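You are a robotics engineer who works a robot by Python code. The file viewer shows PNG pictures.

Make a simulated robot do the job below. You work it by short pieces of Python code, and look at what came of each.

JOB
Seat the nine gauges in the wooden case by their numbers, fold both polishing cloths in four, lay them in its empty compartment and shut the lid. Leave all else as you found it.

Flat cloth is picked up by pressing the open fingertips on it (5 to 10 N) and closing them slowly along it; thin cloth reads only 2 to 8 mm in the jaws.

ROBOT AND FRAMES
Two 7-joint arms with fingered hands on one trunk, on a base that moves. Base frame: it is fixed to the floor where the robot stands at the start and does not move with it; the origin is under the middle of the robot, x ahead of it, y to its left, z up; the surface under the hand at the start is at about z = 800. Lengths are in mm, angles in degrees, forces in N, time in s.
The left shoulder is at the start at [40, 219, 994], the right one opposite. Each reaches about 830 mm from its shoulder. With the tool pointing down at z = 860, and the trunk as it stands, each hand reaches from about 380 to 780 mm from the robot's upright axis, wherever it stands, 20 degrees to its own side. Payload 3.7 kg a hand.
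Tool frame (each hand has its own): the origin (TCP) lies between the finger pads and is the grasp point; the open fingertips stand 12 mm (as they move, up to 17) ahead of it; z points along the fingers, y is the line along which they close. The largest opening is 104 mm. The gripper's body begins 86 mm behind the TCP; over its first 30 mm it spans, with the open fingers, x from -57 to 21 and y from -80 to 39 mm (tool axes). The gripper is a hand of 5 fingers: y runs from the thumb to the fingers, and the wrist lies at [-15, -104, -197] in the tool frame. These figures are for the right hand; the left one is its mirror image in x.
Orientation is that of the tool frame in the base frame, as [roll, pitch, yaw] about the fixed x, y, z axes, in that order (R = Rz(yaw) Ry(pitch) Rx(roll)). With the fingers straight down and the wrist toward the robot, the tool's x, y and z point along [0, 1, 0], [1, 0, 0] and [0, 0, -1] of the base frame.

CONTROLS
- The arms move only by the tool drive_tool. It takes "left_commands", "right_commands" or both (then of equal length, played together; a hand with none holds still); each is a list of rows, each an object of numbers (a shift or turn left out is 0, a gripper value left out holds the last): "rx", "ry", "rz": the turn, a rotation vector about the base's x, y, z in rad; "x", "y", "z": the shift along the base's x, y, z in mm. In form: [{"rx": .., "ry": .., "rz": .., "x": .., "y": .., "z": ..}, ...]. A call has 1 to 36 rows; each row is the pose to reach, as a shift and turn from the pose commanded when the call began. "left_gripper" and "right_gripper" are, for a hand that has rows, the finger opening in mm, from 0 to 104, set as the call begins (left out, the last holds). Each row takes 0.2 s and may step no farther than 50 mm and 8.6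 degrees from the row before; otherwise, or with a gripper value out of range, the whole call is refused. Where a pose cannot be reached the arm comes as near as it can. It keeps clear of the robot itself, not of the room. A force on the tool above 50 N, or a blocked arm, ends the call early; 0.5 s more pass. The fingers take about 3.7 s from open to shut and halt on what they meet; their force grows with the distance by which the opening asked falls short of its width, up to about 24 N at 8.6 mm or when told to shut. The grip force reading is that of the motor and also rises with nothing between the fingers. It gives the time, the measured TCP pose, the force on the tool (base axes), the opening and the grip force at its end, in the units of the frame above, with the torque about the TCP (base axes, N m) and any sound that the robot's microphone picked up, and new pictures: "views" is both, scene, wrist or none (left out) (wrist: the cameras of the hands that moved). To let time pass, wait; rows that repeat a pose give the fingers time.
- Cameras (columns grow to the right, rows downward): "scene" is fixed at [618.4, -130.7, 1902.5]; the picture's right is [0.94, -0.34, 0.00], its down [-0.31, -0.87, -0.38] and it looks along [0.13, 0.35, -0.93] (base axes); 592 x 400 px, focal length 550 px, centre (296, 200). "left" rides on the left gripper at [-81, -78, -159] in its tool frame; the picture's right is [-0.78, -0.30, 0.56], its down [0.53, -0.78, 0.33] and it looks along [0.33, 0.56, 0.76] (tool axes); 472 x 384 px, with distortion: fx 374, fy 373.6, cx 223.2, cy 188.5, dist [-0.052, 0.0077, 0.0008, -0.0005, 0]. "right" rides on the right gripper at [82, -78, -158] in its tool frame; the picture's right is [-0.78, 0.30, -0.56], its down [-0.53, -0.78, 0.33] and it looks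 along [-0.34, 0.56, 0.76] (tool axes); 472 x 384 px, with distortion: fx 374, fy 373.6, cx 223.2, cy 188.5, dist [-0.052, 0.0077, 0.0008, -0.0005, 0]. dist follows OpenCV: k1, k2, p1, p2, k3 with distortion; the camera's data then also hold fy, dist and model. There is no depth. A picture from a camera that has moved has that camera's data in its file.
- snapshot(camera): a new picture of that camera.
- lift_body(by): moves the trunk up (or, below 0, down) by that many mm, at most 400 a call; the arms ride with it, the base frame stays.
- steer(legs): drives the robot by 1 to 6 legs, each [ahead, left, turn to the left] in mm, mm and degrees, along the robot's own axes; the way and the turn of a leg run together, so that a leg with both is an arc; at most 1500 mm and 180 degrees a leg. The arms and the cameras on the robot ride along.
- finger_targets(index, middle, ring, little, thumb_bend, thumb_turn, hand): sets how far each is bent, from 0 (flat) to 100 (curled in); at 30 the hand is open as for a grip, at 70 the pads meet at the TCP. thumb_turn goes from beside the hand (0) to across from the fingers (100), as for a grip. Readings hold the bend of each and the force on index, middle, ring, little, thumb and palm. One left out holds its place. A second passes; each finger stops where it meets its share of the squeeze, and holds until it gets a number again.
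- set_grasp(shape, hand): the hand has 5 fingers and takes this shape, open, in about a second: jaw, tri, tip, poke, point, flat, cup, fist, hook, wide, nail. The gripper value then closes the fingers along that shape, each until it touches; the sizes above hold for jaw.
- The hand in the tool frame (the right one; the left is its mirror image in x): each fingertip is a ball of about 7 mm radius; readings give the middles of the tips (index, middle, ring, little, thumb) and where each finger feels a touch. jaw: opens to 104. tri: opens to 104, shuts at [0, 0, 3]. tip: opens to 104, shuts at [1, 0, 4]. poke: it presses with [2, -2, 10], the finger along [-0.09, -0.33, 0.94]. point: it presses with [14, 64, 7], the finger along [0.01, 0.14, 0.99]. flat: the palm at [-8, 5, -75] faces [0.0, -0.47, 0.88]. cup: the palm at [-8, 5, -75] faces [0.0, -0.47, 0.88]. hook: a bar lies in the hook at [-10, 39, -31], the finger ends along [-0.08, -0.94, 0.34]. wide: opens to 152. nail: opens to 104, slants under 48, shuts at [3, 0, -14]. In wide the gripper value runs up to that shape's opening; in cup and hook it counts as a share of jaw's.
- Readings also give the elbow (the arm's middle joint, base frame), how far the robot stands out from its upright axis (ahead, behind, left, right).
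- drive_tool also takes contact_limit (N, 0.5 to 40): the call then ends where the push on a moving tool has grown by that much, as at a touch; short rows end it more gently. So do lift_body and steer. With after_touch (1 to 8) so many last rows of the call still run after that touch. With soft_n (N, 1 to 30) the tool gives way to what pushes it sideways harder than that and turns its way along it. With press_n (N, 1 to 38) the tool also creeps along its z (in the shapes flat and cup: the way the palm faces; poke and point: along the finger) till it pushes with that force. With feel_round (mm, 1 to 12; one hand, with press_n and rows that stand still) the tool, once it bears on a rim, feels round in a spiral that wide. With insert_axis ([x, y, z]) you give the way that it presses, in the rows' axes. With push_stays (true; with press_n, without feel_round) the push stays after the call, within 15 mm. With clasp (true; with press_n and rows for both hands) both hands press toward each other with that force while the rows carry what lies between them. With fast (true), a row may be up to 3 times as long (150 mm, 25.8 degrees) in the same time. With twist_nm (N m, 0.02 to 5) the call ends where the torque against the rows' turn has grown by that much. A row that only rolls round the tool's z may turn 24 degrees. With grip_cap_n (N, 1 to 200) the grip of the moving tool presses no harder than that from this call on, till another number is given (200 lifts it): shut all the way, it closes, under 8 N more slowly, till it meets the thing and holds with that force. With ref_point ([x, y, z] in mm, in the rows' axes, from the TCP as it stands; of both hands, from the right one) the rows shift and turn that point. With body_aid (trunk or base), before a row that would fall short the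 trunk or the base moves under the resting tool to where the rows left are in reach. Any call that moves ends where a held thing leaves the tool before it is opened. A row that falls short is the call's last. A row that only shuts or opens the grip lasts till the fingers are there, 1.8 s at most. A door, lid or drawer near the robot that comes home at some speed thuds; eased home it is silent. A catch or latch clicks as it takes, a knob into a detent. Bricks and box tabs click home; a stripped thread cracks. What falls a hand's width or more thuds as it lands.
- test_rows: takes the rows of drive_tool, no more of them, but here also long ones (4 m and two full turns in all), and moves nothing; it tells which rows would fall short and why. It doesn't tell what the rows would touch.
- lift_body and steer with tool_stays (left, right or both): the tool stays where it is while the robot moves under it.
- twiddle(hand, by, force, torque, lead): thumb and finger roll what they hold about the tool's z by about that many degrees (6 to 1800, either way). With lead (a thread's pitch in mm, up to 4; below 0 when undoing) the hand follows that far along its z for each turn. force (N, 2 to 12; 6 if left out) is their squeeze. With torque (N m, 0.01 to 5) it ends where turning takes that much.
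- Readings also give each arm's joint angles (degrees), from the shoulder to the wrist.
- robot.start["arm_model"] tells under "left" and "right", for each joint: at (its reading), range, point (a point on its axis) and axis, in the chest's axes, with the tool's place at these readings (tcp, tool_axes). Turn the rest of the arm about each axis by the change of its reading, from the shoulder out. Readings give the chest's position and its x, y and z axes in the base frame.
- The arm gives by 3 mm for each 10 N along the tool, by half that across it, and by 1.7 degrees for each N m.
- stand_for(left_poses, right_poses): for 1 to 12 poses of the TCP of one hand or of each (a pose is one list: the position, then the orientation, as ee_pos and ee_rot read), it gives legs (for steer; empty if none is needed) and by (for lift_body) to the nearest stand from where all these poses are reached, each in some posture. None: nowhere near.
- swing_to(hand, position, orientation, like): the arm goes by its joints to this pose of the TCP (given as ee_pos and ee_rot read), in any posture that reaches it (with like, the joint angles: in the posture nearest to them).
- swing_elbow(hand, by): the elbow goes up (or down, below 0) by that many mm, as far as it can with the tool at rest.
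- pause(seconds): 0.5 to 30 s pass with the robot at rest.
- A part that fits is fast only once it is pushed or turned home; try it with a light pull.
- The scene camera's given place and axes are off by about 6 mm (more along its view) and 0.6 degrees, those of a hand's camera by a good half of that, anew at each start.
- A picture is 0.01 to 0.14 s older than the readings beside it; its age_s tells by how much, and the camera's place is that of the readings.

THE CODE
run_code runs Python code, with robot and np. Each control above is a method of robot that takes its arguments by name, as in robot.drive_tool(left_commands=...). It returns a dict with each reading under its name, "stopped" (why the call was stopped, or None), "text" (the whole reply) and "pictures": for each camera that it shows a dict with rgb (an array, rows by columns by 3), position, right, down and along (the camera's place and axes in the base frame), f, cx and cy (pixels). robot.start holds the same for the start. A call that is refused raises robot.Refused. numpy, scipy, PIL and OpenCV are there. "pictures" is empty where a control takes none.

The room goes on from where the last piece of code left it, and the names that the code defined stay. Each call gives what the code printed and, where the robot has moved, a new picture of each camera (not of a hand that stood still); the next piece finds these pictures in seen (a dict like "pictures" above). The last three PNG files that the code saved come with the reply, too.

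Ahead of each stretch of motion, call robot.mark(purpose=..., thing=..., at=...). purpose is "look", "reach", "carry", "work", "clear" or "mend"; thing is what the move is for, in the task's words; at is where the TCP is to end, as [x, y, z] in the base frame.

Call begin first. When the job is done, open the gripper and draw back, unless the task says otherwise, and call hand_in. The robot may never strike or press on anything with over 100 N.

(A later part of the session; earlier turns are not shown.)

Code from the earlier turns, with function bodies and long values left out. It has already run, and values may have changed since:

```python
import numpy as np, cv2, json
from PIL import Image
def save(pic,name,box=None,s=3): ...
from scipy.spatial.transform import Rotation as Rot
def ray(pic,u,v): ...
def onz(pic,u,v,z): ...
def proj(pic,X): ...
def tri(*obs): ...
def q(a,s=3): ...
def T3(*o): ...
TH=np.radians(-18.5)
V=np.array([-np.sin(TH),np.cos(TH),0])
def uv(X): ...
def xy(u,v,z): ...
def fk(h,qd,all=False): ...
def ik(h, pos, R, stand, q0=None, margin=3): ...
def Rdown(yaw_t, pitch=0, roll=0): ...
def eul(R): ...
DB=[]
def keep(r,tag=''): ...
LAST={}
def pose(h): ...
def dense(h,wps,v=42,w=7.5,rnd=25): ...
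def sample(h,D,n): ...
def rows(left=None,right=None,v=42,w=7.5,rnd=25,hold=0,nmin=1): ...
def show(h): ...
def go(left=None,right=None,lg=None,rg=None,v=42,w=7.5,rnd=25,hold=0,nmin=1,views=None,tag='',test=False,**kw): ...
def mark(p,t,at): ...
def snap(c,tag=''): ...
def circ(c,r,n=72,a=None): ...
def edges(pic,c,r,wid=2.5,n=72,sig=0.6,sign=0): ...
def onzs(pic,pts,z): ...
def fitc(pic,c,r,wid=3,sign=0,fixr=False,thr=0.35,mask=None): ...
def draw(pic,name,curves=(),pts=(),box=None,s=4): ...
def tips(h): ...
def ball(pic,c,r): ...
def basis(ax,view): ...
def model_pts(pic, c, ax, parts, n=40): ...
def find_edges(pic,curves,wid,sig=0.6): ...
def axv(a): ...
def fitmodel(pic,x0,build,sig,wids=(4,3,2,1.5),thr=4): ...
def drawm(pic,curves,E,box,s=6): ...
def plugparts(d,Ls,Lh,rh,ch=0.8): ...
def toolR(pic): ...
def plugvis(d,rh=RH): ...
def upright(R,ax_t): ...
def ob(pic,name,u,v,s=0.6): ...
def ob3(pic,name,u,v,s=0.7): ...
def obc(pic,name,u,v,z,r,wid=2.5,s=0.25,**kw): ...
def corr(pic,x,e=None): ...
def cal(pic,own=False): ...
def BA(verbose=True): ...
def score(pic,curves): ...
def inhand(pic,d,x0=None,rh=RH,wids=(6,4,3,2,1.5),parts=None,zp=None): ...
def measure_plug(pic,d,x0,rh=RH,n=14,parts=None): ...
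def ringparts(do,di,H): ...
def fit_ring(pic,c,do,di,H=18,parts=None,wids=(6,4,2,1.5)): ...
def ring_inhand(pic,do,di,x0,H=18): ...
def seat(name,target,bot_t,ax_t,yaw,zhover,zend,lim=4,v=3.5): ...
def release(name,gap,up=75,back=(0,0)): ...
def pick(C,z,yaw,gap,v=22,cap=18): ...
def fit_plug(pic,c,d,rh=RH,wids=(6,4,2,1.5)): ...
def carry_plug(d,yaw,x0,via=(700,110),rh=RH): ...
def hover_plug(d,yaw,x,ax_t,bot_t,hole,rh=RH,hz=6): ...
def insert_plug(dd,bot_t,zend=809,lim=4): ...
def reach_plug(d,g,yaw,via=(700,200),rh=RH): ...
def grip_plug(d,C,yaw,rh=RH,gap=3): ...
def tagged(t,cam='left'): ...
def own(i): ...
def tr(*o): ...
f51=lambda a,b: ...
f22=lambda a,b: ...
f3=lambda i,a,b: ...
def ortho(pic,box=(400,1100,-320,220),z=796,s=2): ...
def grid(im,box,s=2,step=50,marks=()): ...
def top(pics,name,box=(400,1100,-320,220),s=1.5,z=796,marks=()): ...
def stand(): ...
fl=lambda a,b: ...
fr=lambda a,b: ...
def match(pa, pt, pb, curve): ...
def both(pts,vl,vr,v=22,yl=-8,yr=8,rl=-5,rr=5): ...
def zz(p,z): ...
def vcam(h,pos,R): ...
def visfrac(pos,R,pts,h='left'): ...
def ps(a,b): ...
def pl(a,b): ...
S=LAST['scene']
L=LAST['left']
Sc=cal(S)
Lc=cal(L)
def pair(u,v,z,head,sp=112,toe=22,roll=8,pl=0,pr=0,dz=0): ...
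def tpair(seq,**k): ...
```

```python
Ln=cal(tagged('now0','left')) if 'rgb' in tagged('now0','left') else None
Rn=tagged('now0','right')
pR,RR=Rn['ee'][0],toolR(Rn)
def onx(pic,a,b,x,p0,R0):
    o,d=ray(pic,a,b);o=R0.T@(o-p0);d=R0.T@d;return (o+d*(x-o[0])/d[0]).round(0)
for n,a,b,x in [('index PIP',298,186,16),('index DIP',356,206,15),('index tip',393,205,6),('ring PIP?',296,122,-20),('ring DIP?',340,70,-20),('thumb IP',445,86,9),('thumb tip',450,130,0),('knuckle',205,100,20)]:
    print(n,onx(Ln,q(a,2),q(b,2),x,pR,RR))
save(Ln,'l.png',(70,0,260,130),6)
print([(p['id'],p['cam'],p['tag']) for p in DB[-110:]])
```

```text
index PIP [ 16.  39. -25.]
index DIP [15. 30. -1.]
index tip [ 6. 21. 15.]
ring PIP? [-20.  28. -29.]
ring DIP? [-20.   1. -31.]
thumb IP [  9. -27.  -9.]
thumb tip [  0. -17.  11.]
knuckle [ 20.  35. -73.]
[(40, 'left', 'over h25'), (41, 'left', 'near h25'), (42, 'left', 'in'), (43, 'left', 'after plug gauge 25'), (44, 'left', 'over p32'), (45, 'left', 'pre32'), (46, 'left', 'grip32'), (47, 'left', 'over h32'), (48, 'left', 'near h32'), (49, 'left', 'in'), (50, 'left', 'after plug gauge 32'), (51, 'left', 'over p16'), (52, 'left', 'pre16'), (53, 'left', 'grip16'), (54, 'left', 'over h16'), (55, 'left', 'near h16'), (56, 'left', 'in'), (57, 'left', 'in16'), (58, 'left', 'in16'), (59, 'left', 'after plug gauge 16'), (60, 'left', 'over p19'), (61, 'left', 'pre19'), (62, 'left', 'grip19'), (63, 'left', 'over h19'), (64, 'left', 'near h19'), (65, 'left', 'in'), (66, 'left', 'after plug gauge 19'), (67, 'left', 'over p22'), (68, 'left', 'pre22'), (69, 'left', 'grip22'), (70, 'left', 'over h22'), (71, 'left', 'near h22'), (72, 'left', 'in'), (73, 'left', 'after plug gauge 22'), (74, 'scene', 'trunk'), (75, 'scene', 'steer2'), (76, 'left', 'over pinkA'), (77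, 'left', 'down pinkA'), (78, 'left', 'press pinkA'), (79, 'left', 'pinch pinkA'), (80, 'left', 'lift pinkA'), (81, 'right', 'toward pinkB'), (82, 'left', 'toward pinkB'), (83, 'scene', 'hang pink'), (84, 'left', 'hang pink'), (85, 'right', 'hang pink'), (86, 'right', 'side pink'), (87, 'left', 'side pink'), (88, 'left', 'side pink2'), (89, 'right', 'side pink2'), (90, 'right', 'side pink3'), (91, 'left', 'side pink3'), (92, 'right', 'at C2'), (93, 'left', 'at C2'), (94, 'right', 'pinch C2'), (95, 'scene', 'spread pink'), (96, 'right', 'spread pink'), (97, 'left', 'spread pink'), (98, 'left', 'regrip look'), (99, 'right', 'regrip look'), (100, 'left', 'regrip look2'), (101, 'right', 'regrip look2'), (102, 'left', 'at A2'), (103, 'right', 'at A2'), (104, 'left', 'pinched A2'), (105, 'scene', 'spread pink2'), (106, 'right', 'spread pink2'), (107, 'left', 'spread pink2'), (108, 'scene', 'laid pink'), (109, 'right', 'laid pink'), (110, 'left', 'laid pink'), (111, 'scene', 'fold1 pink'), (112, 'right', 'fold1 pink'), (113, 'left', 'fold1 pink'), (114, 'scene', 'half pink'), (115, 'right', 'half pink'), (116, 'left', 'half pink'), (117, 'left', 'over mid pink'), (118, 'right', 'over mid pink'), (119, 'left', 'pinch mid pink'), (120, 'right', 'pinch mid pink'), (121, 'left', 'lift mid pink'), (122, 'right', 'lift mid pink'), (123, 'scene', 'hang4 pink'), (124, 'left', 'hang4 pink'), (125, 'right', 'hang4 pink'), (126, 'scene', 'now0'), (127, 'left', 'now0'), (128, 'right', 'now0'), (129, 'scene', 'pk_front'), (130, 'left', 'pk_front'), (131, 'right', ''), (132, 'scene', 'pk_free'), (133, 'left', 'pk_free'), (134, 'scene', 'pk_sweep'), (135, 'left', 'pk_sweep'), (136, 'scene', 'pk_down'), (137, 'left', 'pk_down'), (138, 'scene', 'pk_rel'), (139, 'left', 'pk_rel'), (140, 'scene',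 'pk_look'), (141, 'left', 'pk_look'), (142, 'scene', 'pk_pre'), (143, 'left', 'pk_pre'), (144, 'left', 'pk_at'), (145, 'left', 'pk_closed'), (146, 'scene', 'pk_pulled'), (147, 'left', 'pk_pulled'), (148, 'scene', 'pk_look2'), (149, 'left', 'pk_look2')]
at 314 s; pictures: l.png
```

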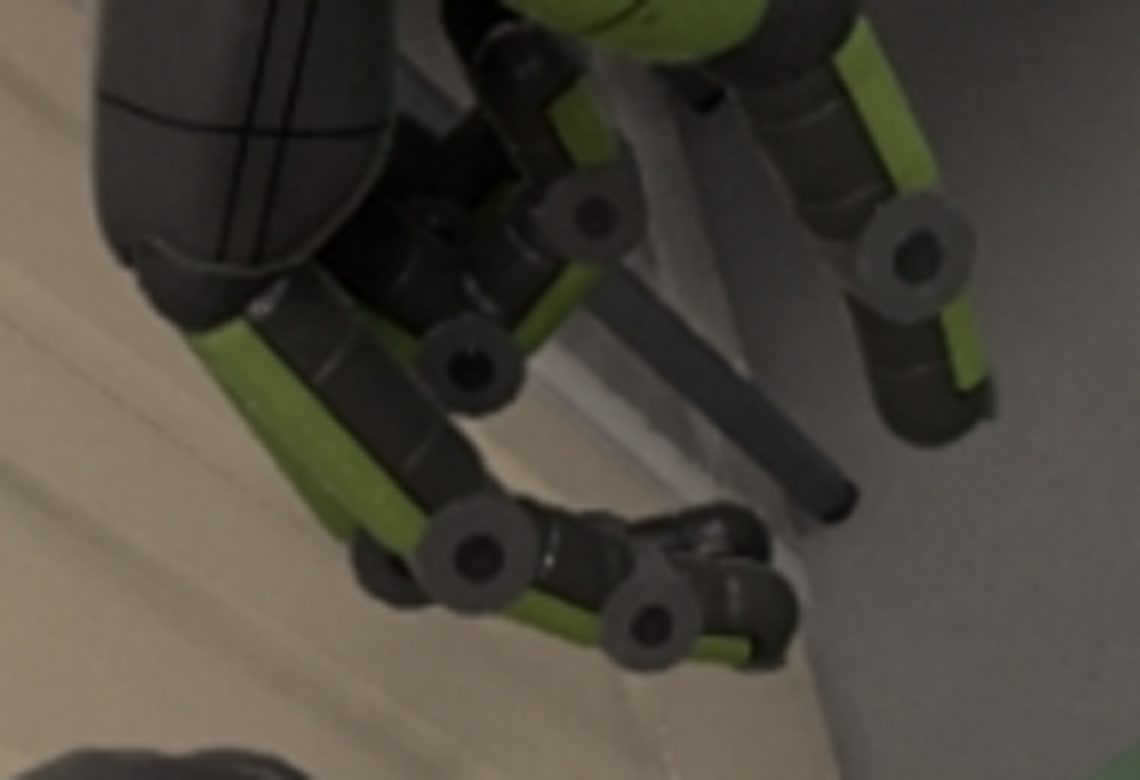

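```python
def ypr(R):
    M=Rot.from_euler('z',-np.degrees(TH),degrees=True).as_matrix()@R@np.array([[0,1,0],[1,0,0],[0,0,-1.]])
    e=Rot.from_matrix(M).as_euler('ZYX',degrees=True);return np.array([e[0],-e[1],e[2]]).round(0)
for p in DB[76:126]:
    if p['cam']!='scene': print(p['id'],p['cam'],p['tag'],uv(p['ee'][0]).round(0),ypr(toolR(p)),np.round(p['q']))
def ps(a,b): return (Sc,a,b)
def pl4(a,b): return (Lc,200+q(a,4),100+q(b,4))
def orth(pic,u,v,z=818): return (pic,)+tuple(proj(pic,xy(u,v,z))[0])
print('T2',[uv(x) if i==0 else x for i,x in enumerate(tri(pl4(821,356),orth(Sc,880-461/3,400-(1181-690)/3)))])
print('T1',[uv(x) if i==0 else x for i,x in enumerate(tri(pl4(724,455),orth(Sc,880-436/3,400-(1106-690)/3)))])
ims=[cv2.resize(DB[i]['rgb'],(472,384)) for i in (86,87,90,92,106,107)]
Image.fromarray(np.vstack([np.hstack(ims[:3]),np.hstack(ims[3:])])).save('m.png')
```

```text
76 left over pinkA [ 832. -208.  900.] [-27.   0.   0.] [101. -15. -87.  33.  74. -68.  38.]
77 left down pinkA [ 833. -207.  814.] [-27.   0.   0.] [ 92. -12. -90.  40.  67. -62.  44.]
78 left press pinkA [ 834. -207.  813.] [-27.   0.   0.] [ 92. -12. -90.  40.  67. -62.  44.]
79 left pinch pinkA [ 832. -207.  813.] [-27.   0.  -0.] [ 92. -12. -90.  40.  67. -62.  44.]
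80 left lift pinkA [ 785. -165.  897.] [-27.   0.  -0.] [101.   1. -87.  67.  69. -74.  54.]
81 right toward pinkB [ 760. -264.  950.] [15. -0.  0.] [ 109.   44.  -90.   83.  -86.   68. -167.]
82 left toward pinkB [736. -30. 925.] [-20.  -0.   0.] [105.  24. -84. 101.  71. -86.  70.]
84 left hang pink [ 745.  -21. 1190.] [-29.  -0.  -0.] [ 128.   10.  -71.   54.   88. -100.   31.]
85 right hang pink [ 760. -265.  950.] [15. -0.  0.] [ 109.   44.  -90.   83.  -86.   68. -168.]
86 right side pink [ 695. -175.  990.] [-8. -0. 62.] [  95.   65.  -82.  108.  -67.   35. -126.]
87 left side pink [ 751.   11. 1180.] [32. 10. -0.] [ 142.    0. -104.   53.   90. -111.   82.]
88 left side pink2 [ 751.   11. 1180.] [32. 10. -0.] [ 142.    0. -104.   53.   90. -111.   82.]
89 right side pink2 [ 695. -175.  990.] [-8. -0. 62.] [  95.   65.  -82.  108.  -67.   35. -126.]
90 right side pink3 [ 712. -108. 1000.] [ 8. -0. 62.] [  91.   50.  -76.   96.  -54.   44. -143.]
91 left side pink3 [ 750.   10. 1180.] [5. 0. 0.] [ 138.    9.  -94.   57.   94. -103.   61.]
92 right at C2 [697. -23. 978.] [ 8. -0. 62.] [  96.   45.  -86.  106.  -67.   30. -126.]
93 left at C2 [ 750.   10. 1180.] [5. 0. 0.] [ 138.    9.  -94.   57.   94. -103.   61.]
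94 right pinch C2 [697. -23. 978.] [ 8. -0. 62.] [  96.   45.  -86.  106.  -67.   30. -126.]
96 right spread pink [ 735. -139. 1170.] [ 8.  5. 12.] [ 130.   26.  -86.   65.  -73.   81. -152.]
97 left spread pink [ 745.   63. 1165.] [-20.  -0.  -0.] [135.  27. -88.  73.  99. -94.  42.]
98 left regrip look [ 716.   60. 1016.] [ -5.   0. -60.] [109.  68. -90. 124.  80. -38. 100.]
99 right regrip look [ 735. -138. 1170.] [ 8.  5. 12.] [ 130.   26.  -86.   65.  -73.   81. -152.]
100 left regrip look2 [ 716.   60. 1016.] [ -5.   0. -60.] [109.  68. -90. 124.  80. -38. 100.]
101 right regrip look2 [ 735. -138. 1170.] [ 8.  5. 12.] [ 130.   26.  -86.   65.  -73.   81. -152.]
102 left at A2 [759. -74. 937.] [ -5.   0. -60.] [ 94.  42. -90. 111.  48. -37. 122.]
103 right at A2 [ 735. -139. 1170.] [ 8.  5. 12.] [ 130.   27.  -86.   65.  -73.   81. -151.]
104 left pinched A2 [759. -74. 938.] [ -5.   0. -60.] [ 94.  42. -90. 111.  48. -37. 122.]
106 right spread pink2 [ 815. -185. 1105.] [ 8. -0.  5.] [ 122.   17.  -89.   44.  -77.   81. -169.]
107 left spread pink2 [ 815.   55. 1105.] [-8.  0. -5.] [130.  26. -96.  71.  94. -85.  52.]
109 right laid pink [ 612. -190.  919.] [ 5. -0.  8.] [ 118.   60.  -98.  125.  -92.   66. -127.]
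110 left laid pink [612.  59. 918.] [-8. -0. -5.] [ 130.   38. -102.  134.   84.  -80.  104.]
112 right fold1 pink [ 790. -166.  830.] [  5. -10.   6.] [ 102.   29. -102.   78.  -89.   61. -145.]
113 left fold1 pink [768.  81. 830.] [  0. -10.  -3.] [ 114.   37. -112.  104.   79.  -71.   84.]
115 right half pink [ 720. -215.  959.] [10. -0.  8.] [ 114.   47.  -94.   95.  -82.   66. -151.]
116 left half pink [761. 100. 930.] [-20.  -0.   0.] [ 123.   46. -106.  110.   83.  -70.   60.]
117 left over mid pink [739. -38. 828.] [-85.   1.  -0.] [ 97.  31. -95.  89. 108. -52. -19.]
118 right over mid pink [ 720. -216.  959.] [10. -0.  8.] [ 114.   48.  -94.   95.  -83.   66. -151.]
119 left pinch mid pink [727. -40. 809.] [-85.   1.   0.] [ 96.  31. -96.  92. 104. -49. -16.]
120 right pinch mid pink [ 720. -215.  959.] [10. -0.  8.] [ 114.   47.  -94.   95.  -83.   66. -151.]
121 left lift mid pink [726. -39. 880.] [-85.   1.   0.] [102.  31. -92.  91. 110. -56. -15.]
122 right lift mid pink [ 720. -216.  959.] [10. -0.  8.] [ 114.   48.  -94.   95.  -83.   66. -151.]
124 left hang4 pink [726. -40. 989.] [-85.   1.   0.] [111.  27. -86.  82. 117. -68. -16.]
125 right hang4 pink [ 720. -216.  959.] [10. -0.  8.] [ 114.   48.  -94.   95.  -83.   66. -151.]
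T2 [array([726.6, 237. , 813.7]), [0.1, 0.1]]
T1 [array([735.5, 262.5, 812.1]), [0.2, 0.2]]
at 314 s; pictures: m.png
```

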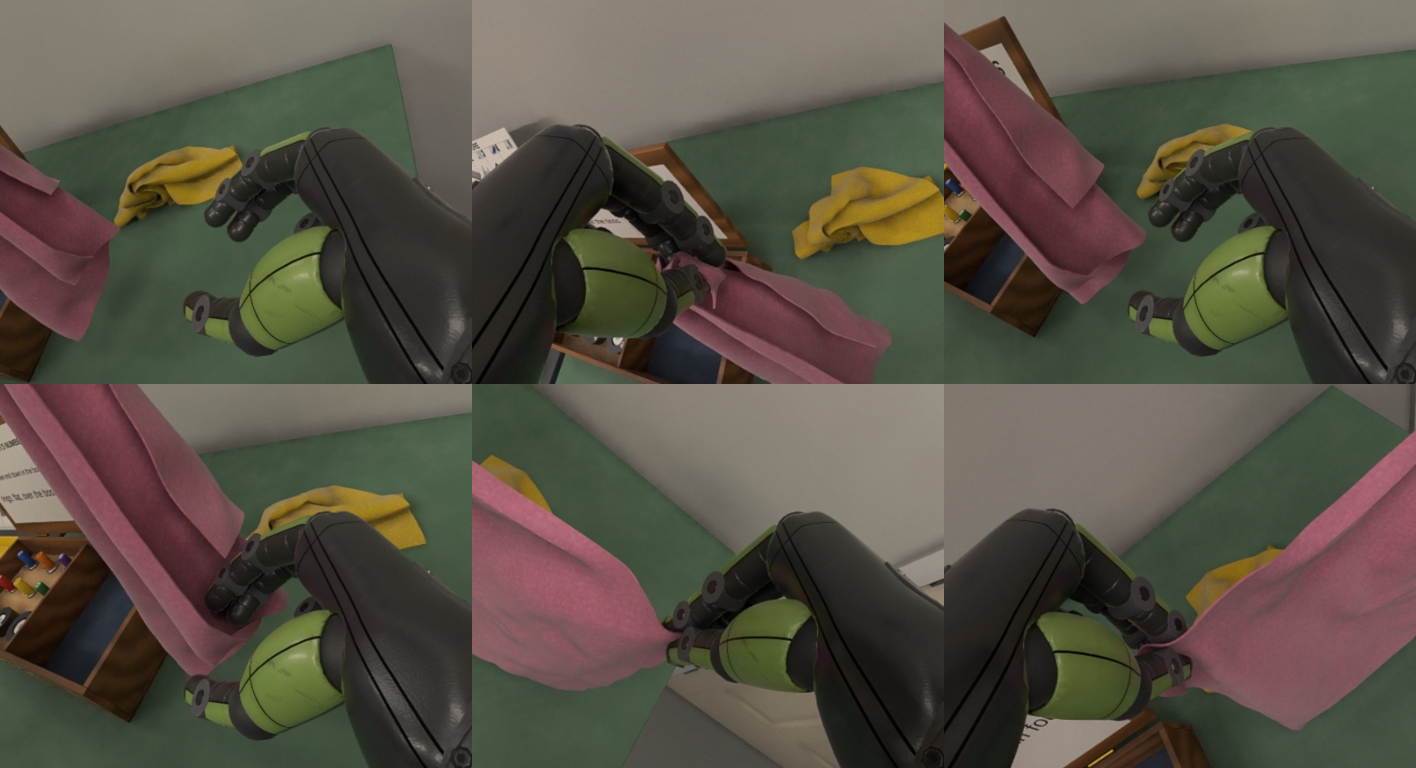

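```python
mark('mend','pink polishing cloth',xy(756,247,820))
r=go(left=[(xy(754,255,905),Rdown(-4),36),(xy(756,247,870),Rdown(-1,-0.5),26),(xy(756,247,828),Rdown(-1,-0.5),14)],lg=30,views='wrist',tag='T2pre')
Lc=cal(LAST['left']);tp=np.array(tips('left'));print([uv(t) for t in tp])
draw(Lc,'l.png',pts=[proj(Lc,zz(t,810))[0] for t in tp[[0,1,4]]],box=(150,120,472,384),s=4)
```

```text
t 316.1 rows 10 stopped: None {}
left uv [755.7 246.5 827.2] rot [-179.4   -0.2   70. ] F [0.1 0.2 0.1] gap 29.0 gF 0.1 ff [0.1, 0.0, 0.1, 0.0, 0.0, 0.0] q [ 120.   68. -119.  122.   64.  -69.   71.]
[array([777.7, 236.9, 823.4]), array([777.6, 255.6, 822.1]), array([750. , 271. , 882.8]), array([748.9, 283.8, 889.9]), array([733.6, 247.2, 823.9])]
at 316 s; pictures: scene, left, l.png
```

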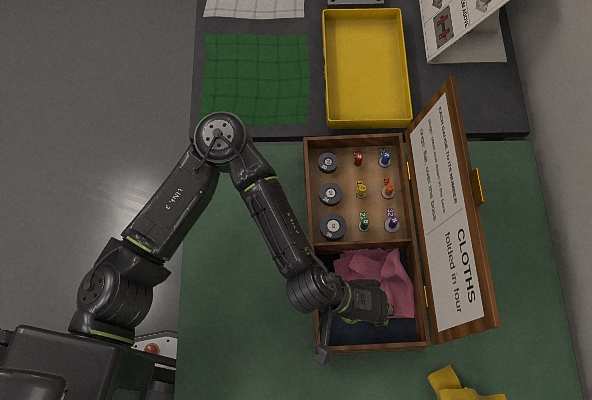

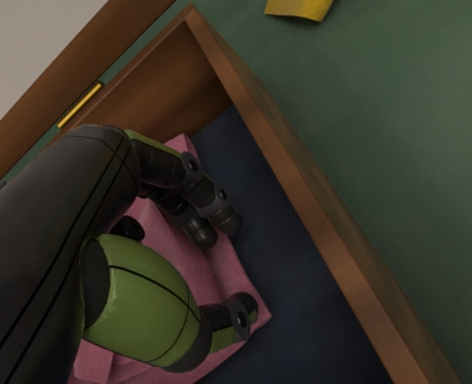

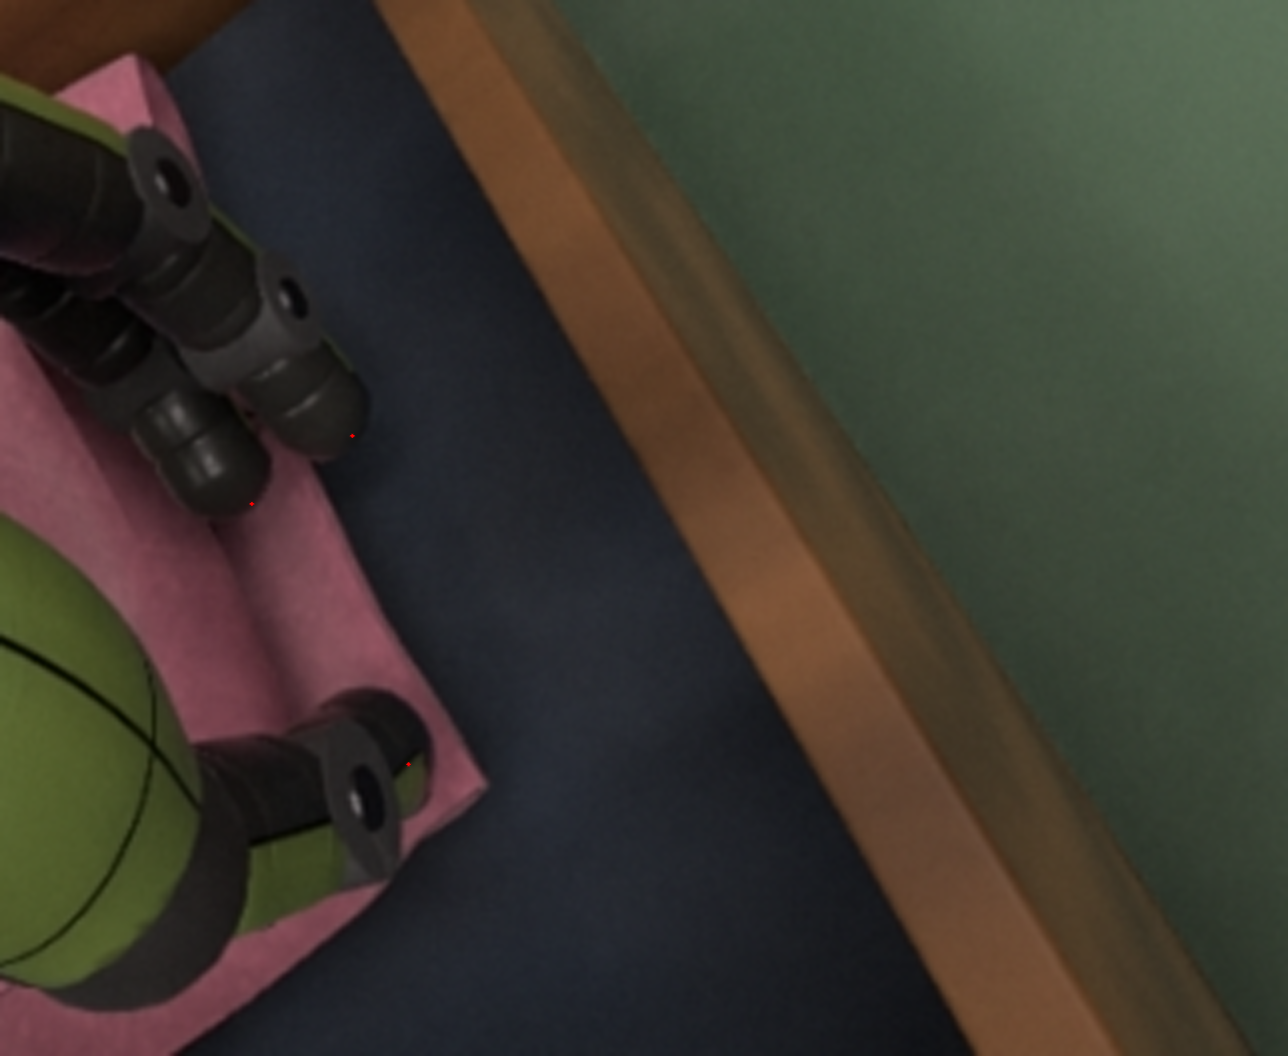

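```python
p,R=pose('left')
r=go(left=[(p+V*0.5,R)],press_n=5,hold=4)
p,R=pose('left')
r=go(left=[(p,R)],lg=0,press_n=5,hold=6,grip_cap_n=20,views='wrist',tag='T2pinch')
print([uv(t) for t in tips('left')])
save(LAST['left'],'l0.png',(150,120,472,384),3)
r=go(left=[(xy(756,245,850),R,12),(xy(756,240,890),R,22)],views='both',tag='T2lift')
save(LAST['left'],'l.png',None,2);save(LAST['scene'],'s.png',(285,230,435,360),6)
```

```text
t 317.6 rows 5 stopped: None {}
left uv [755.7 246.9 817.3] rot [-179.4   -0.2   70. ] F [0.  0.4 1.3] gap 29.0 gF 0.1 ff [0.1, 0.1, 0.1, 0.0, 0.0, 0.0] q [ 119.   68. -120.  122.   63.  -68.   72.]
t 320.9 rows 7 stopped: None {}
left uv [755.5 246.5 817.7] rot [-179.4   -0.1   70.5] F [-1.  -0.1  4. ] gap 0.0 gF 19.9 ff [0.0, 0.0, 0.1, 0.0, 0.0, 0.0] q [ 119.   68. -120.  122.   63.  -68.   72.]
[array([755.5, 238.1, 813.5]), array([756.6, 255.9, 813.7]), array([752.8, 271.2, 883.1]), array([751.4, 282.9, 889.2]), array([742.8, 247.7, 813.9])]
t 323.1 rows 6 stopped: None {}
left uv [756.  240.4 887.5] rot [-179.2   -0.2   70. ] F [ 0.1  0.3 -0.3] gap 0.0 gF 20.2 ff [0.0, 0.0, 0.0, 0.0, 0.1, 0.0] q [ 125.   66. -113.  120.   74.  -76.   66.]
at 323 s; pictures: scene, left, l0.png, l.png, s.png
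```

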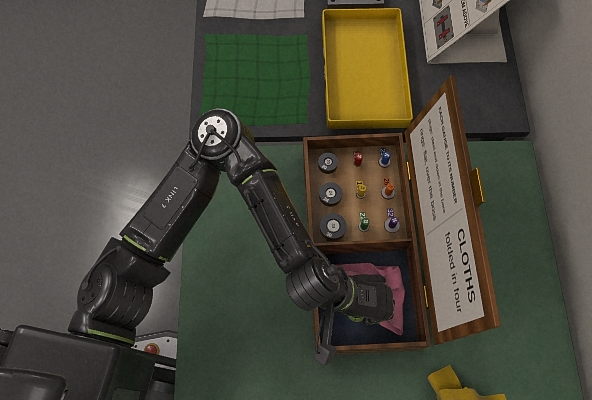

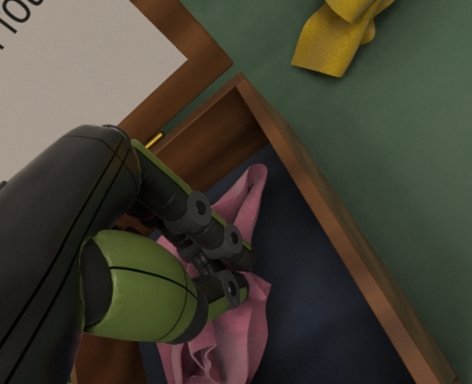

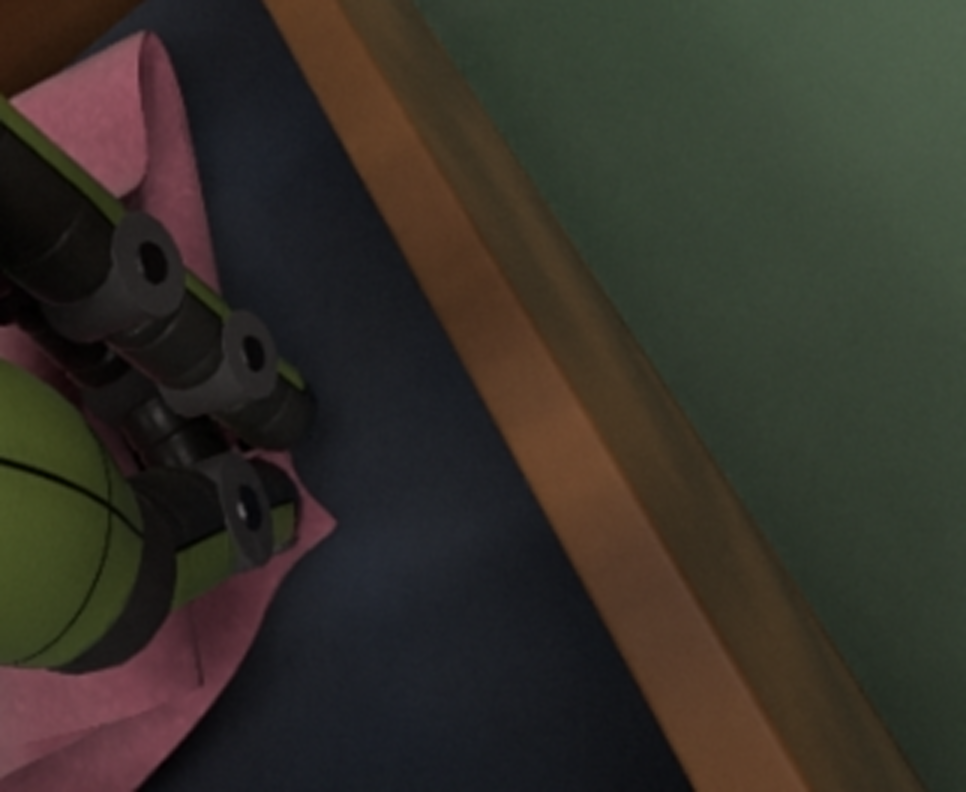

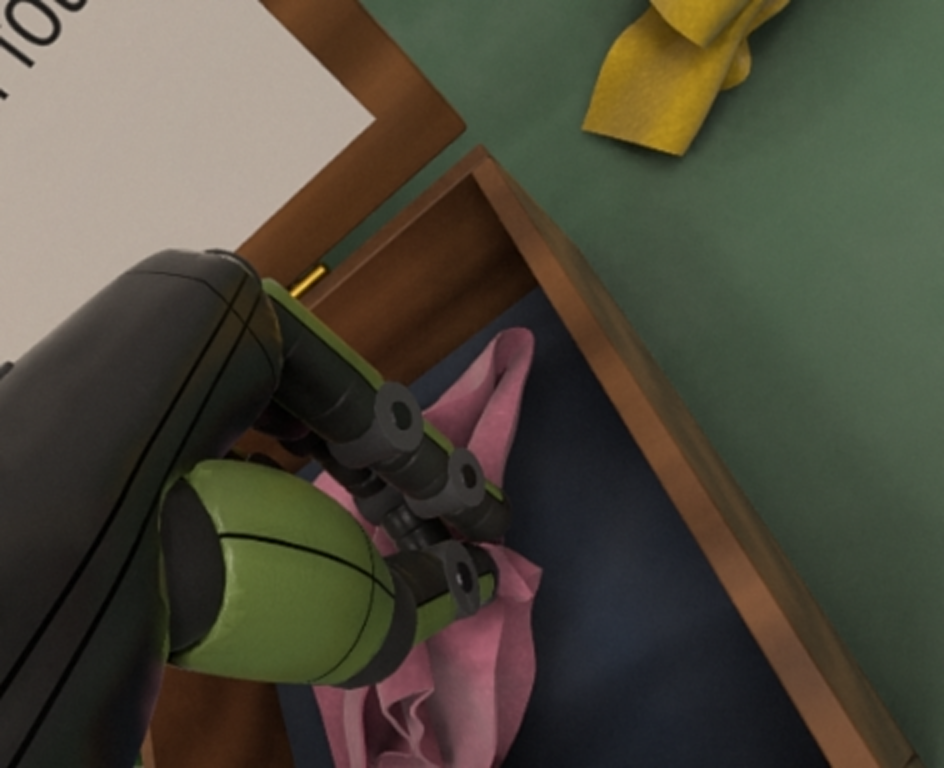

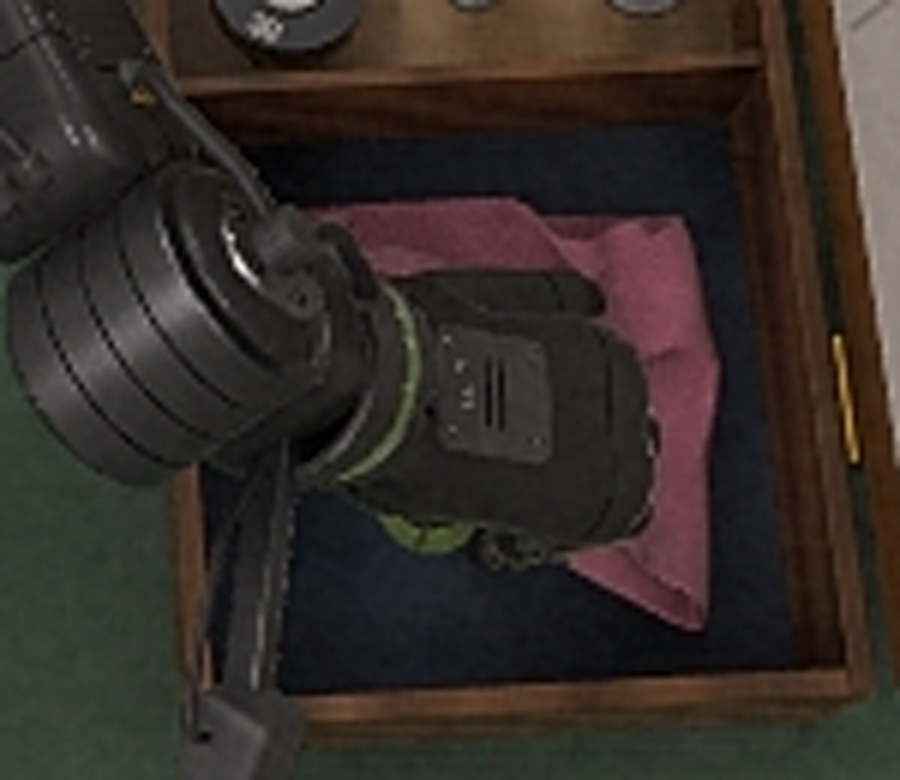

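```python
wl=[(xy(756,255,1195),Rdown(0),34),(xy(750,170,1218),Rdown(0),30),(xy(740,30,1205),Rdown(0),26)]
wr=[(xy(712,-115,965),Rdown(6,0,66),20)]
go(left=wl,right=wr,test=True)
r=go(left=wl,right=wr,rg=32,views='both',tag='T2hang',hold=2)
save(LAST['left'],'l.png',None,2.5);save(LAST['right'],'r.png',None,2.5)
```

```text
every row is in reach
left fingertips at the last pose, as now bent (base frame): [[709.0, -215.0, 1201.0], [716.0, -197.0, 1201.0], [716.0, -181.0, 1271.0], [718.0, -169.0, 1276.0], [702.0, -201.0, 1201.0]]
right fingertips at the last pose, as now bent (base frame): [[658.0, -332.0, 971.0], [656.0, -339.0, 955.0], [619.0, -393.0, 964.0], [616.0, -402.0, 956.0], [621.0, -328.0, 963.0]]
t 328.3 rows 21 stopped: None {}
left uv [ 740.4   30.8 1204.9] rot [179.7   0.   71.1] F [ 0.   0.5 -0.2] gap 0.0 gF 20.1 ff [0.1, 0.0, 0.0, 0.1, 0.1, 0.0] q [ 144.   12.  -99.   57.  101. -100.   54.]
right uv [ 712.4 -115.4  964.3] rot [179.7 -66.1  77.9] F [-0.4 -0.4 -0.1] gap 32.3 gF 0.0 ff [0.0, 0.0, 0.0, 0.0, 0.0, 0.0] q [  88.   54.  -81.   98.  -48.   36. -150.]
at 329 s; pictures: scene, right, left, l.png, r.png
```

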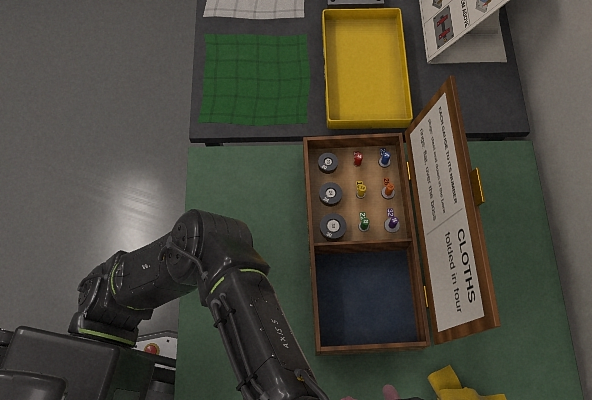

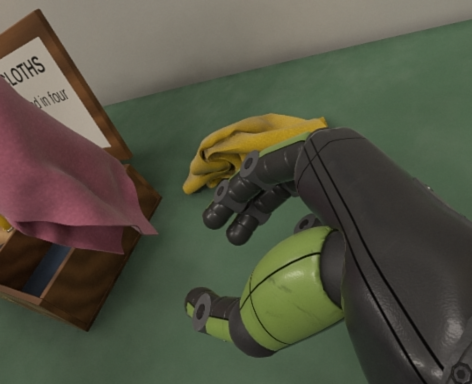

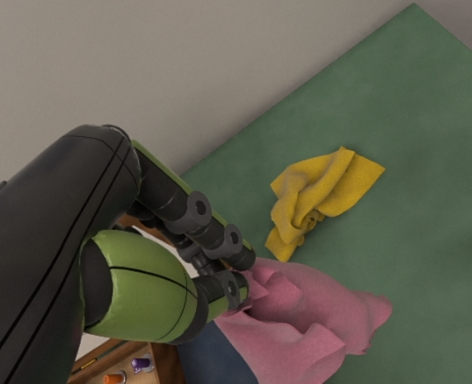

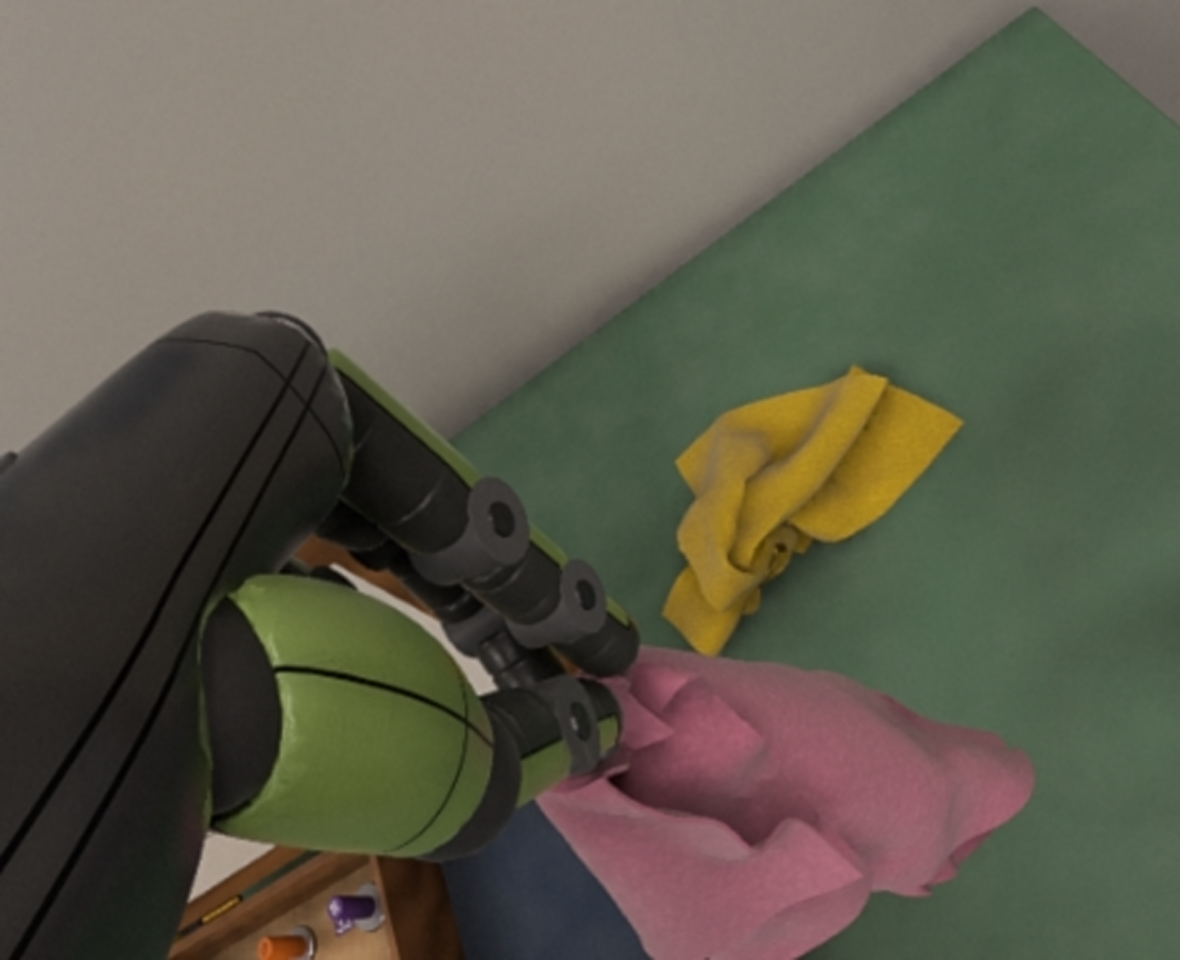

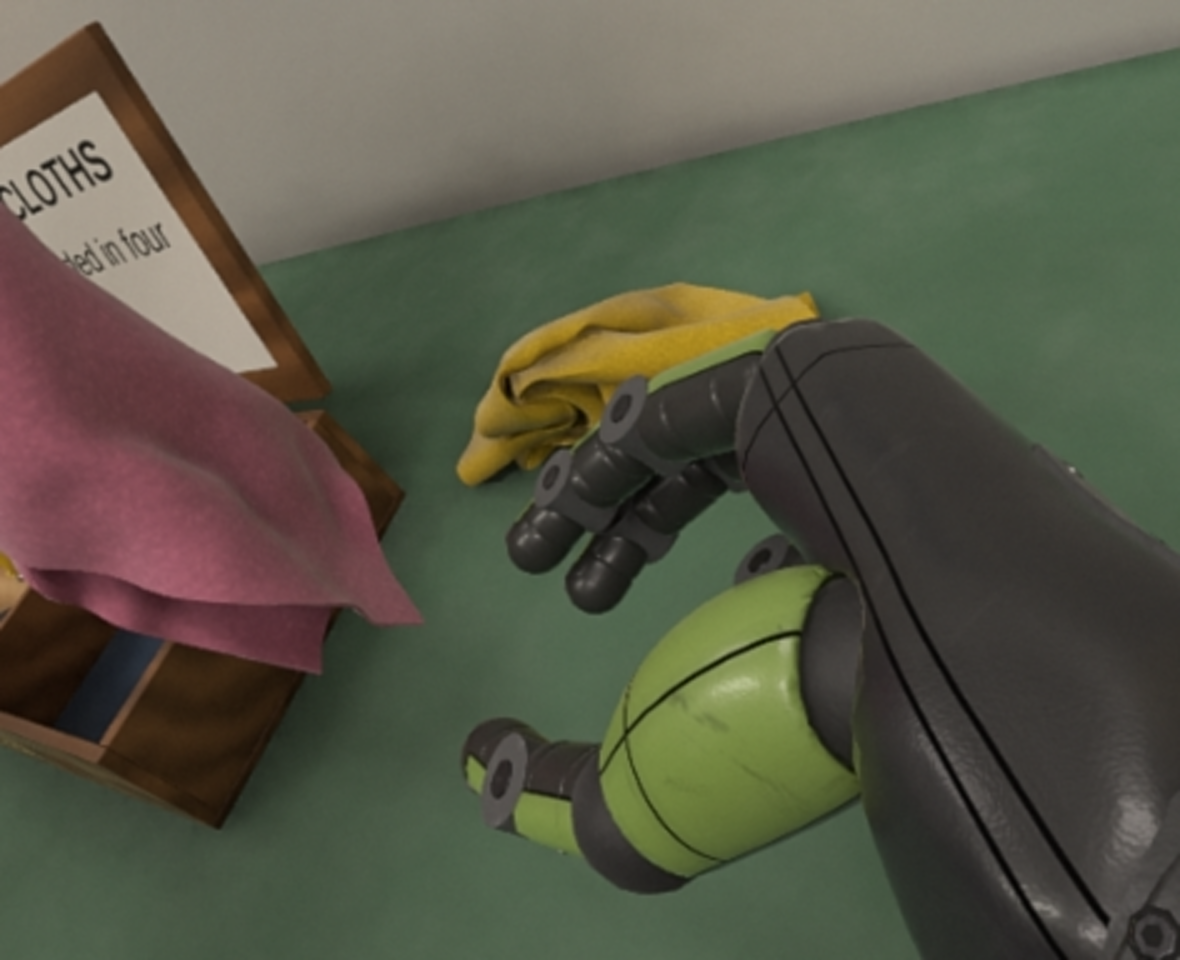

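```python
L=snap('left','T2hang2');Rr=snap('right','T2hang2');S=snap('scene','T2hang2')
Lc=cal(L);Rc=cal(Rr)
def enh(pic,box,s,name,g=1.0):
    im=pic['rgb'][box[1]:box[3],box[0]:box[2]].astype(np.float32)
    lo,hi=np.percentile(im,1),np.percentile(im,99.5)
    im=np.clip((im-lo)/(hi-lo),0,1)**g*255
    Image.fromarray(cv2.resize(im.astype(np.uint8),None,fx=s,fy=s,interpolation=cv2.INTER_CUBIC)).save(name)
enh(L,(200,234,430,384),5,'l.png');enh(Rr,(0,60,200,300),4.5,'r.png')
for z in (1150,1100,1050,1000,950,900): print(z,proj(Rc,xy(735,30,z)).round(0),proj(Lc,xy(735,30,z)).round(0))
```

```text
1150 [[-151.    5.]] [[274. 289.]]
1100 [[-65.  80.]] [[306. 298.]]
1050 [[  3. 139.]] [[329. 304.]]
1000 [[ 58. 186.]] [[347. 309.]]
950 [[103. 225.]] [[362. 313.]]
900 [[141. 256.]] [[374. 316.]]
at 333 s; pictures: l.png, r.png
```

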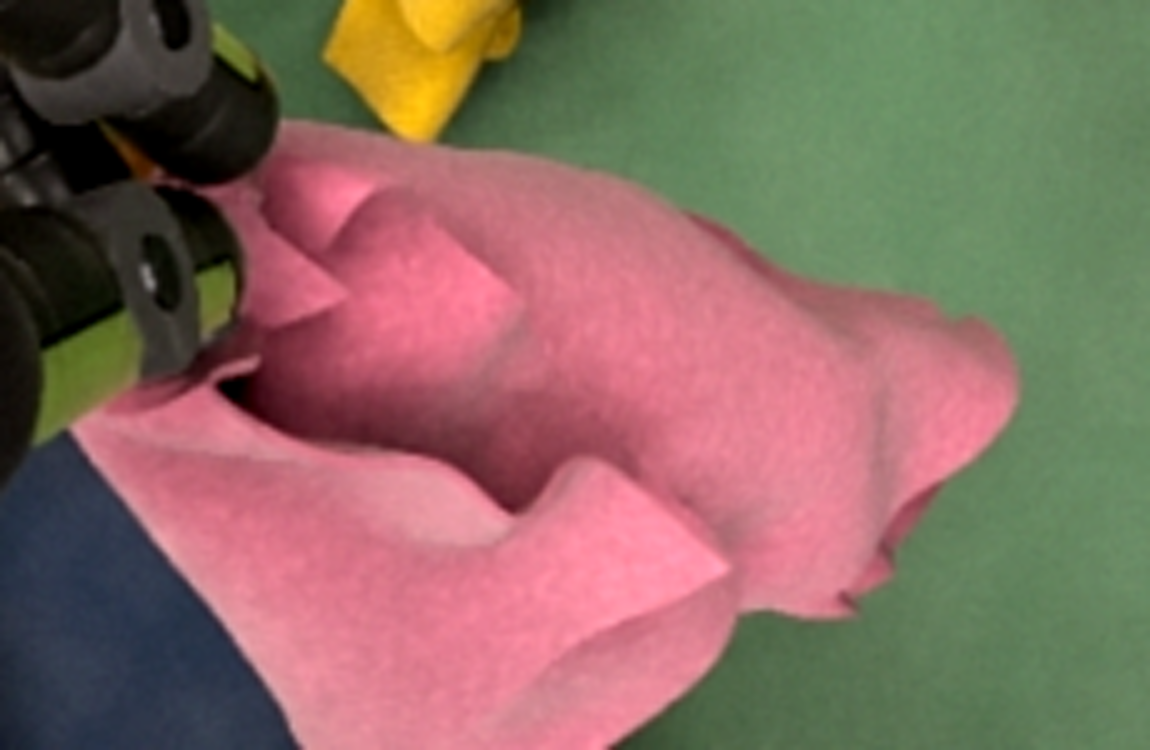

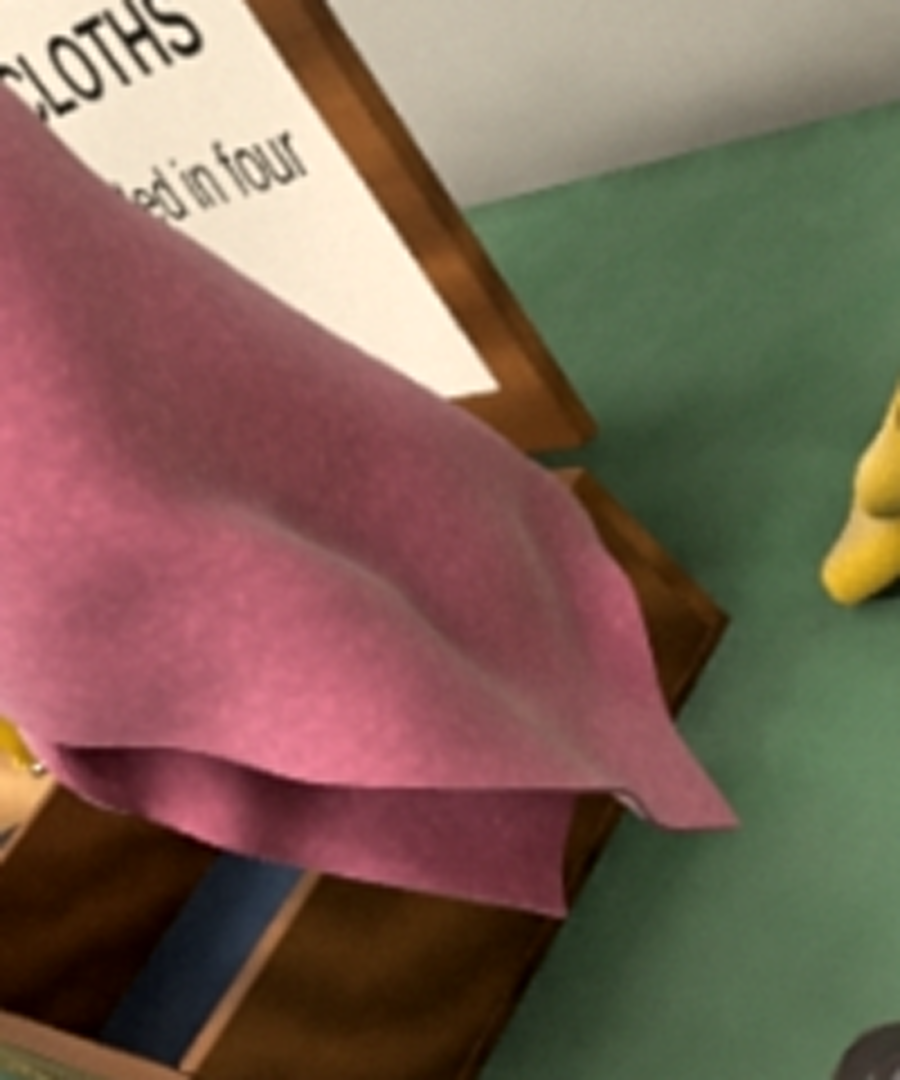

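```python
def pr(a,b): return (Rc,q(a,4.5),60+q(b,4.5))
def pl(a,b): return (Lc,200+q(a,5),234+q(b,5))
for n,a in [('cornerA',(738,826)),('cornerB',(565,915)),('kink',(640,815)),('loop',(55,745)),('side',(628,575))]:
    o,d=ray(*pr(*a));print(n)
    for t in range(200,401,25):
        X=o+d*t;p=proj(Lc,X)[0];print('   ',uv(X).round(0),((p-[200,234]+.5)*5).round(0))
```

```text
cornerA
    [707. -91. 986.] [1492.  216.]
    [715. -73. 970.] [1358.  238.]
    [723. -55. 955.] [1240.  257.]
    [731. -37. 940.] [1135.  274.]
    [738. -19. 924.] [1042.  289.]
    [746.  -0. 909.] [957. 302.]
    [754.  18. 894.] [882. 314.]
    [762.  36. 879.] [813. 325.]
    [770.  54. 863.] [750. 335.]
cornerB
    [690. -80. 992.] [1496.  341.]
    [696. -60. 978.] [1357.  371.]
    [701. -41. 963.] [1234.  397.]
    [707. -21. 949.] [1125.  420.]
    [712.  -2. 934.] [1027.  440.]
    [718.  18. 920.] [938. 459.]
    [724.  38. 905.] [859. 475.]
    [729.  57. 891.] [786. 489.]
    [735.  77. 877.] [720. 503.]
kink
    [703. -84. 993.] [1464.  253.]
    [710. -65. 979.] [1326.  278.]
    [718. -46. 964.] [1204.  299.]
    [725. -26. 950.] [1095.  318.]
    [732.  -7. 936.] [998. 335.]
    [740.  12. 921.] [911. 350.]
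    [747.  31. 907.] [832. 363.]
    [754.  50. 893.] [760. 375.]
    [762.  69. 878.] [695. 386.]
loop
    [ 679.  -52. 1039.] [1360.  476.]
    [ 683.  -29. 1031.] [1193.  517.]
    [ 687.   -6. 1022.] [1042.  554.]
    [ 691.   17. 1014.] [907. 587.]
    [ 695.   41. 1005.] [784. 616.]
    [700.  64. 997.] [673. 642.]
    [704.  87. 988.] [572. 665.]
    [708. 110. 980.] [480. 687.]
    [712. 133. 971.] [395. 706.]
side
    [ 725.  -82. 1010.] [1361.  123.]
    [735. -62. 998.] [1216.  140.]
    [745. -43. 986.] [1088.  156.]
    [755. -23. 974.] [974. 169.]
    [765.  -4. 962.] [872. 181.]
    [775.  15. 949.] [780. 192.]
    [785.  35. 937.] [698. 201.]
    [795.  54. 925.] [623. 210.]
    [805.  74. 913.] [555. 218.]
at 333 s; pictures: none, as the robot has not moved
```

```python
P=np.mean(np.array(tips('left'))[[1,4]],0);print(uv(P))
for n,a in [('side corner',(728,568)),('edge kink',(580,460)),('edge2',(510,520)),('edge3',(430,458)),('bump',(520,300)),('low tip',(1015,370)),('side edge',(540,670))]:
    o,d=ray(*pl(*a));print(n)
    for t in range(220,421,25):
        X=o+d*t;print('   ',uv(X).round(0),round(np.linalg.norm(X-P)),proj(Rc,X)[0].round(0))
save(S,'s.png',(320,370,420,400),10)
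```

```text
[ 735.2   36.5 1200.8]
side corner
    [ 689.    5. 1150.] 75 [-238.   45.]
    [ 692.   12. 1126.] 90 [-173.   88.]
    [ 695.   19. 1102.] 108 [-121.  122.]
    [ 698.   25. 1078.] 129 [-78. 150.]
    [ 700.   32. 1054.] 151 [-41. 174.]
    [ 703.   39. 1030.] 173 [-10. 195.]
    [ 706.   46. 1007.] 197 [ 17. 212.]
    [709.  52. 983.] 220 [ 40. 227.]
    [711.  59. 959.] 244 [ 61. 240.]
edge kink
    [ 704.   14. 1155.] 60 [-217.   20.]
    [ 709.   21. 1132.] 76 [-156.   60.]
    [ 714.   29. 1108.] 95 [-107.   93.]
    [ 718.   37. 1085.] 117 [-67. 120.]
    [ 723.   44. 1062.] 140 [-33. 142.]
    [ 727.   52. 1038.] 164 [ -3. 161.]
    [ 732.   60. 1015.] 187 [ 22. 178.]
    [736.  67. 991.] 212 [ 44. 192.]
    [741.  75. 968.] 236 [ 63. 205.]
edge2
    [ 702.   23. 1158.] 56 [-230.   25.]
    [ 706.   32. 1135.] 73 [-170.   64.]
    [ 710.   40. 1112.] 93 [-122.   96.]
    [ 714.   49. 1089.] 115 [-82. 122.]
    [ 718.   58. 1065.] 138 [-49. 144.]
    [ 723.   66. 1042.] 162 [-20. 163.]
    [ 727.   75. 1019.] 186 [  5. 179.]
    [731.  84. 996.] 210 [ 26. 193.]
    [735.  93. 973.] 234 [ 45. 206.]
edge3
    [ 710.   27. 1161.] 48 [-220.   10.]
    [ 716.   37. 1139.] 65 [-162.   49.]
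    [ 721.   46. 1116.] 87 [-116.   79.]
    [ 726.   55. 1093.] 110 [-77. 105.]
    [ 731.   64. 1071.] 133 [-45. 127.]
    [ 736.   73. 1048.] 157 [-17. 145.]
    [ 741.   83. 1025.] 182 [  7. 161.]
    [ 747.   92. 1003.] 206 [ 28. 174.]
    [752. 101. 980.] 231 [ 46. 186.]
bump
    [ 722.   11. 1158.] 51 [-189.   -9.]
    [ 728.   19. 1135.] 68 [-130.   30.]
    [ 735.   26. 1112.] 89 [-83.  62.]
    [ 741.   34. 1089.] 112 [-44.  88.]
    [ 748.   41. 1066.] 135 [-11. 110.]
    [ 754.   48. 1043.] 159 [ 18. 129.]
    [ 761.   56. 1020.] 183 [ 42. 145.]
    [767.  63. 997.] 208 [ 63. 159.]
    [774.  71. 974.] 232 [ 82. 171.]
low tip
    [ 695.  -30. 1144.] 96 [-205.   25.]
    [ 699.  -27. 1119.] 109 [-133.   72.]
    [ 702.  -24. 1095.] 127 [-75. 111.]
    [ 706.  -22. 1070.] 146 [-27. 143.]
    [ 709.  -19. 1046.] 167 [ 14. 170.]
    [ 713.  -16. 1021.] 189 [ 49. 192.]
    [716. -13. 996.] 211 [ 79. 212.]
    [720. -11. 972.] 234 [104. 228.]
    [723.  -8. 947.] 258 [127. 243.]
side edge
    [ 687.   26. 1157.] 66 [-259.   47.]
    [ 690.   36. 1134.] 81 [-198.   87.]
    [ 692.   45. 1111.] 100 [-149.  120.]
    [ 695.   54. 1088.] 122 [-108.  147.]
    [ 697.   63. 1064.] 144 [-73. 169.]
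    [ 700.   72. 1041.] 167 [-44. 189.]
    [ 702.   81. 1018.] 191 [-19. 205.]
    [705.  90. 995.] 215 [  4. 219.]
    [707. 100. 972.] 239 [ 23. 232.]
at 333 s; pictures: s.png
```

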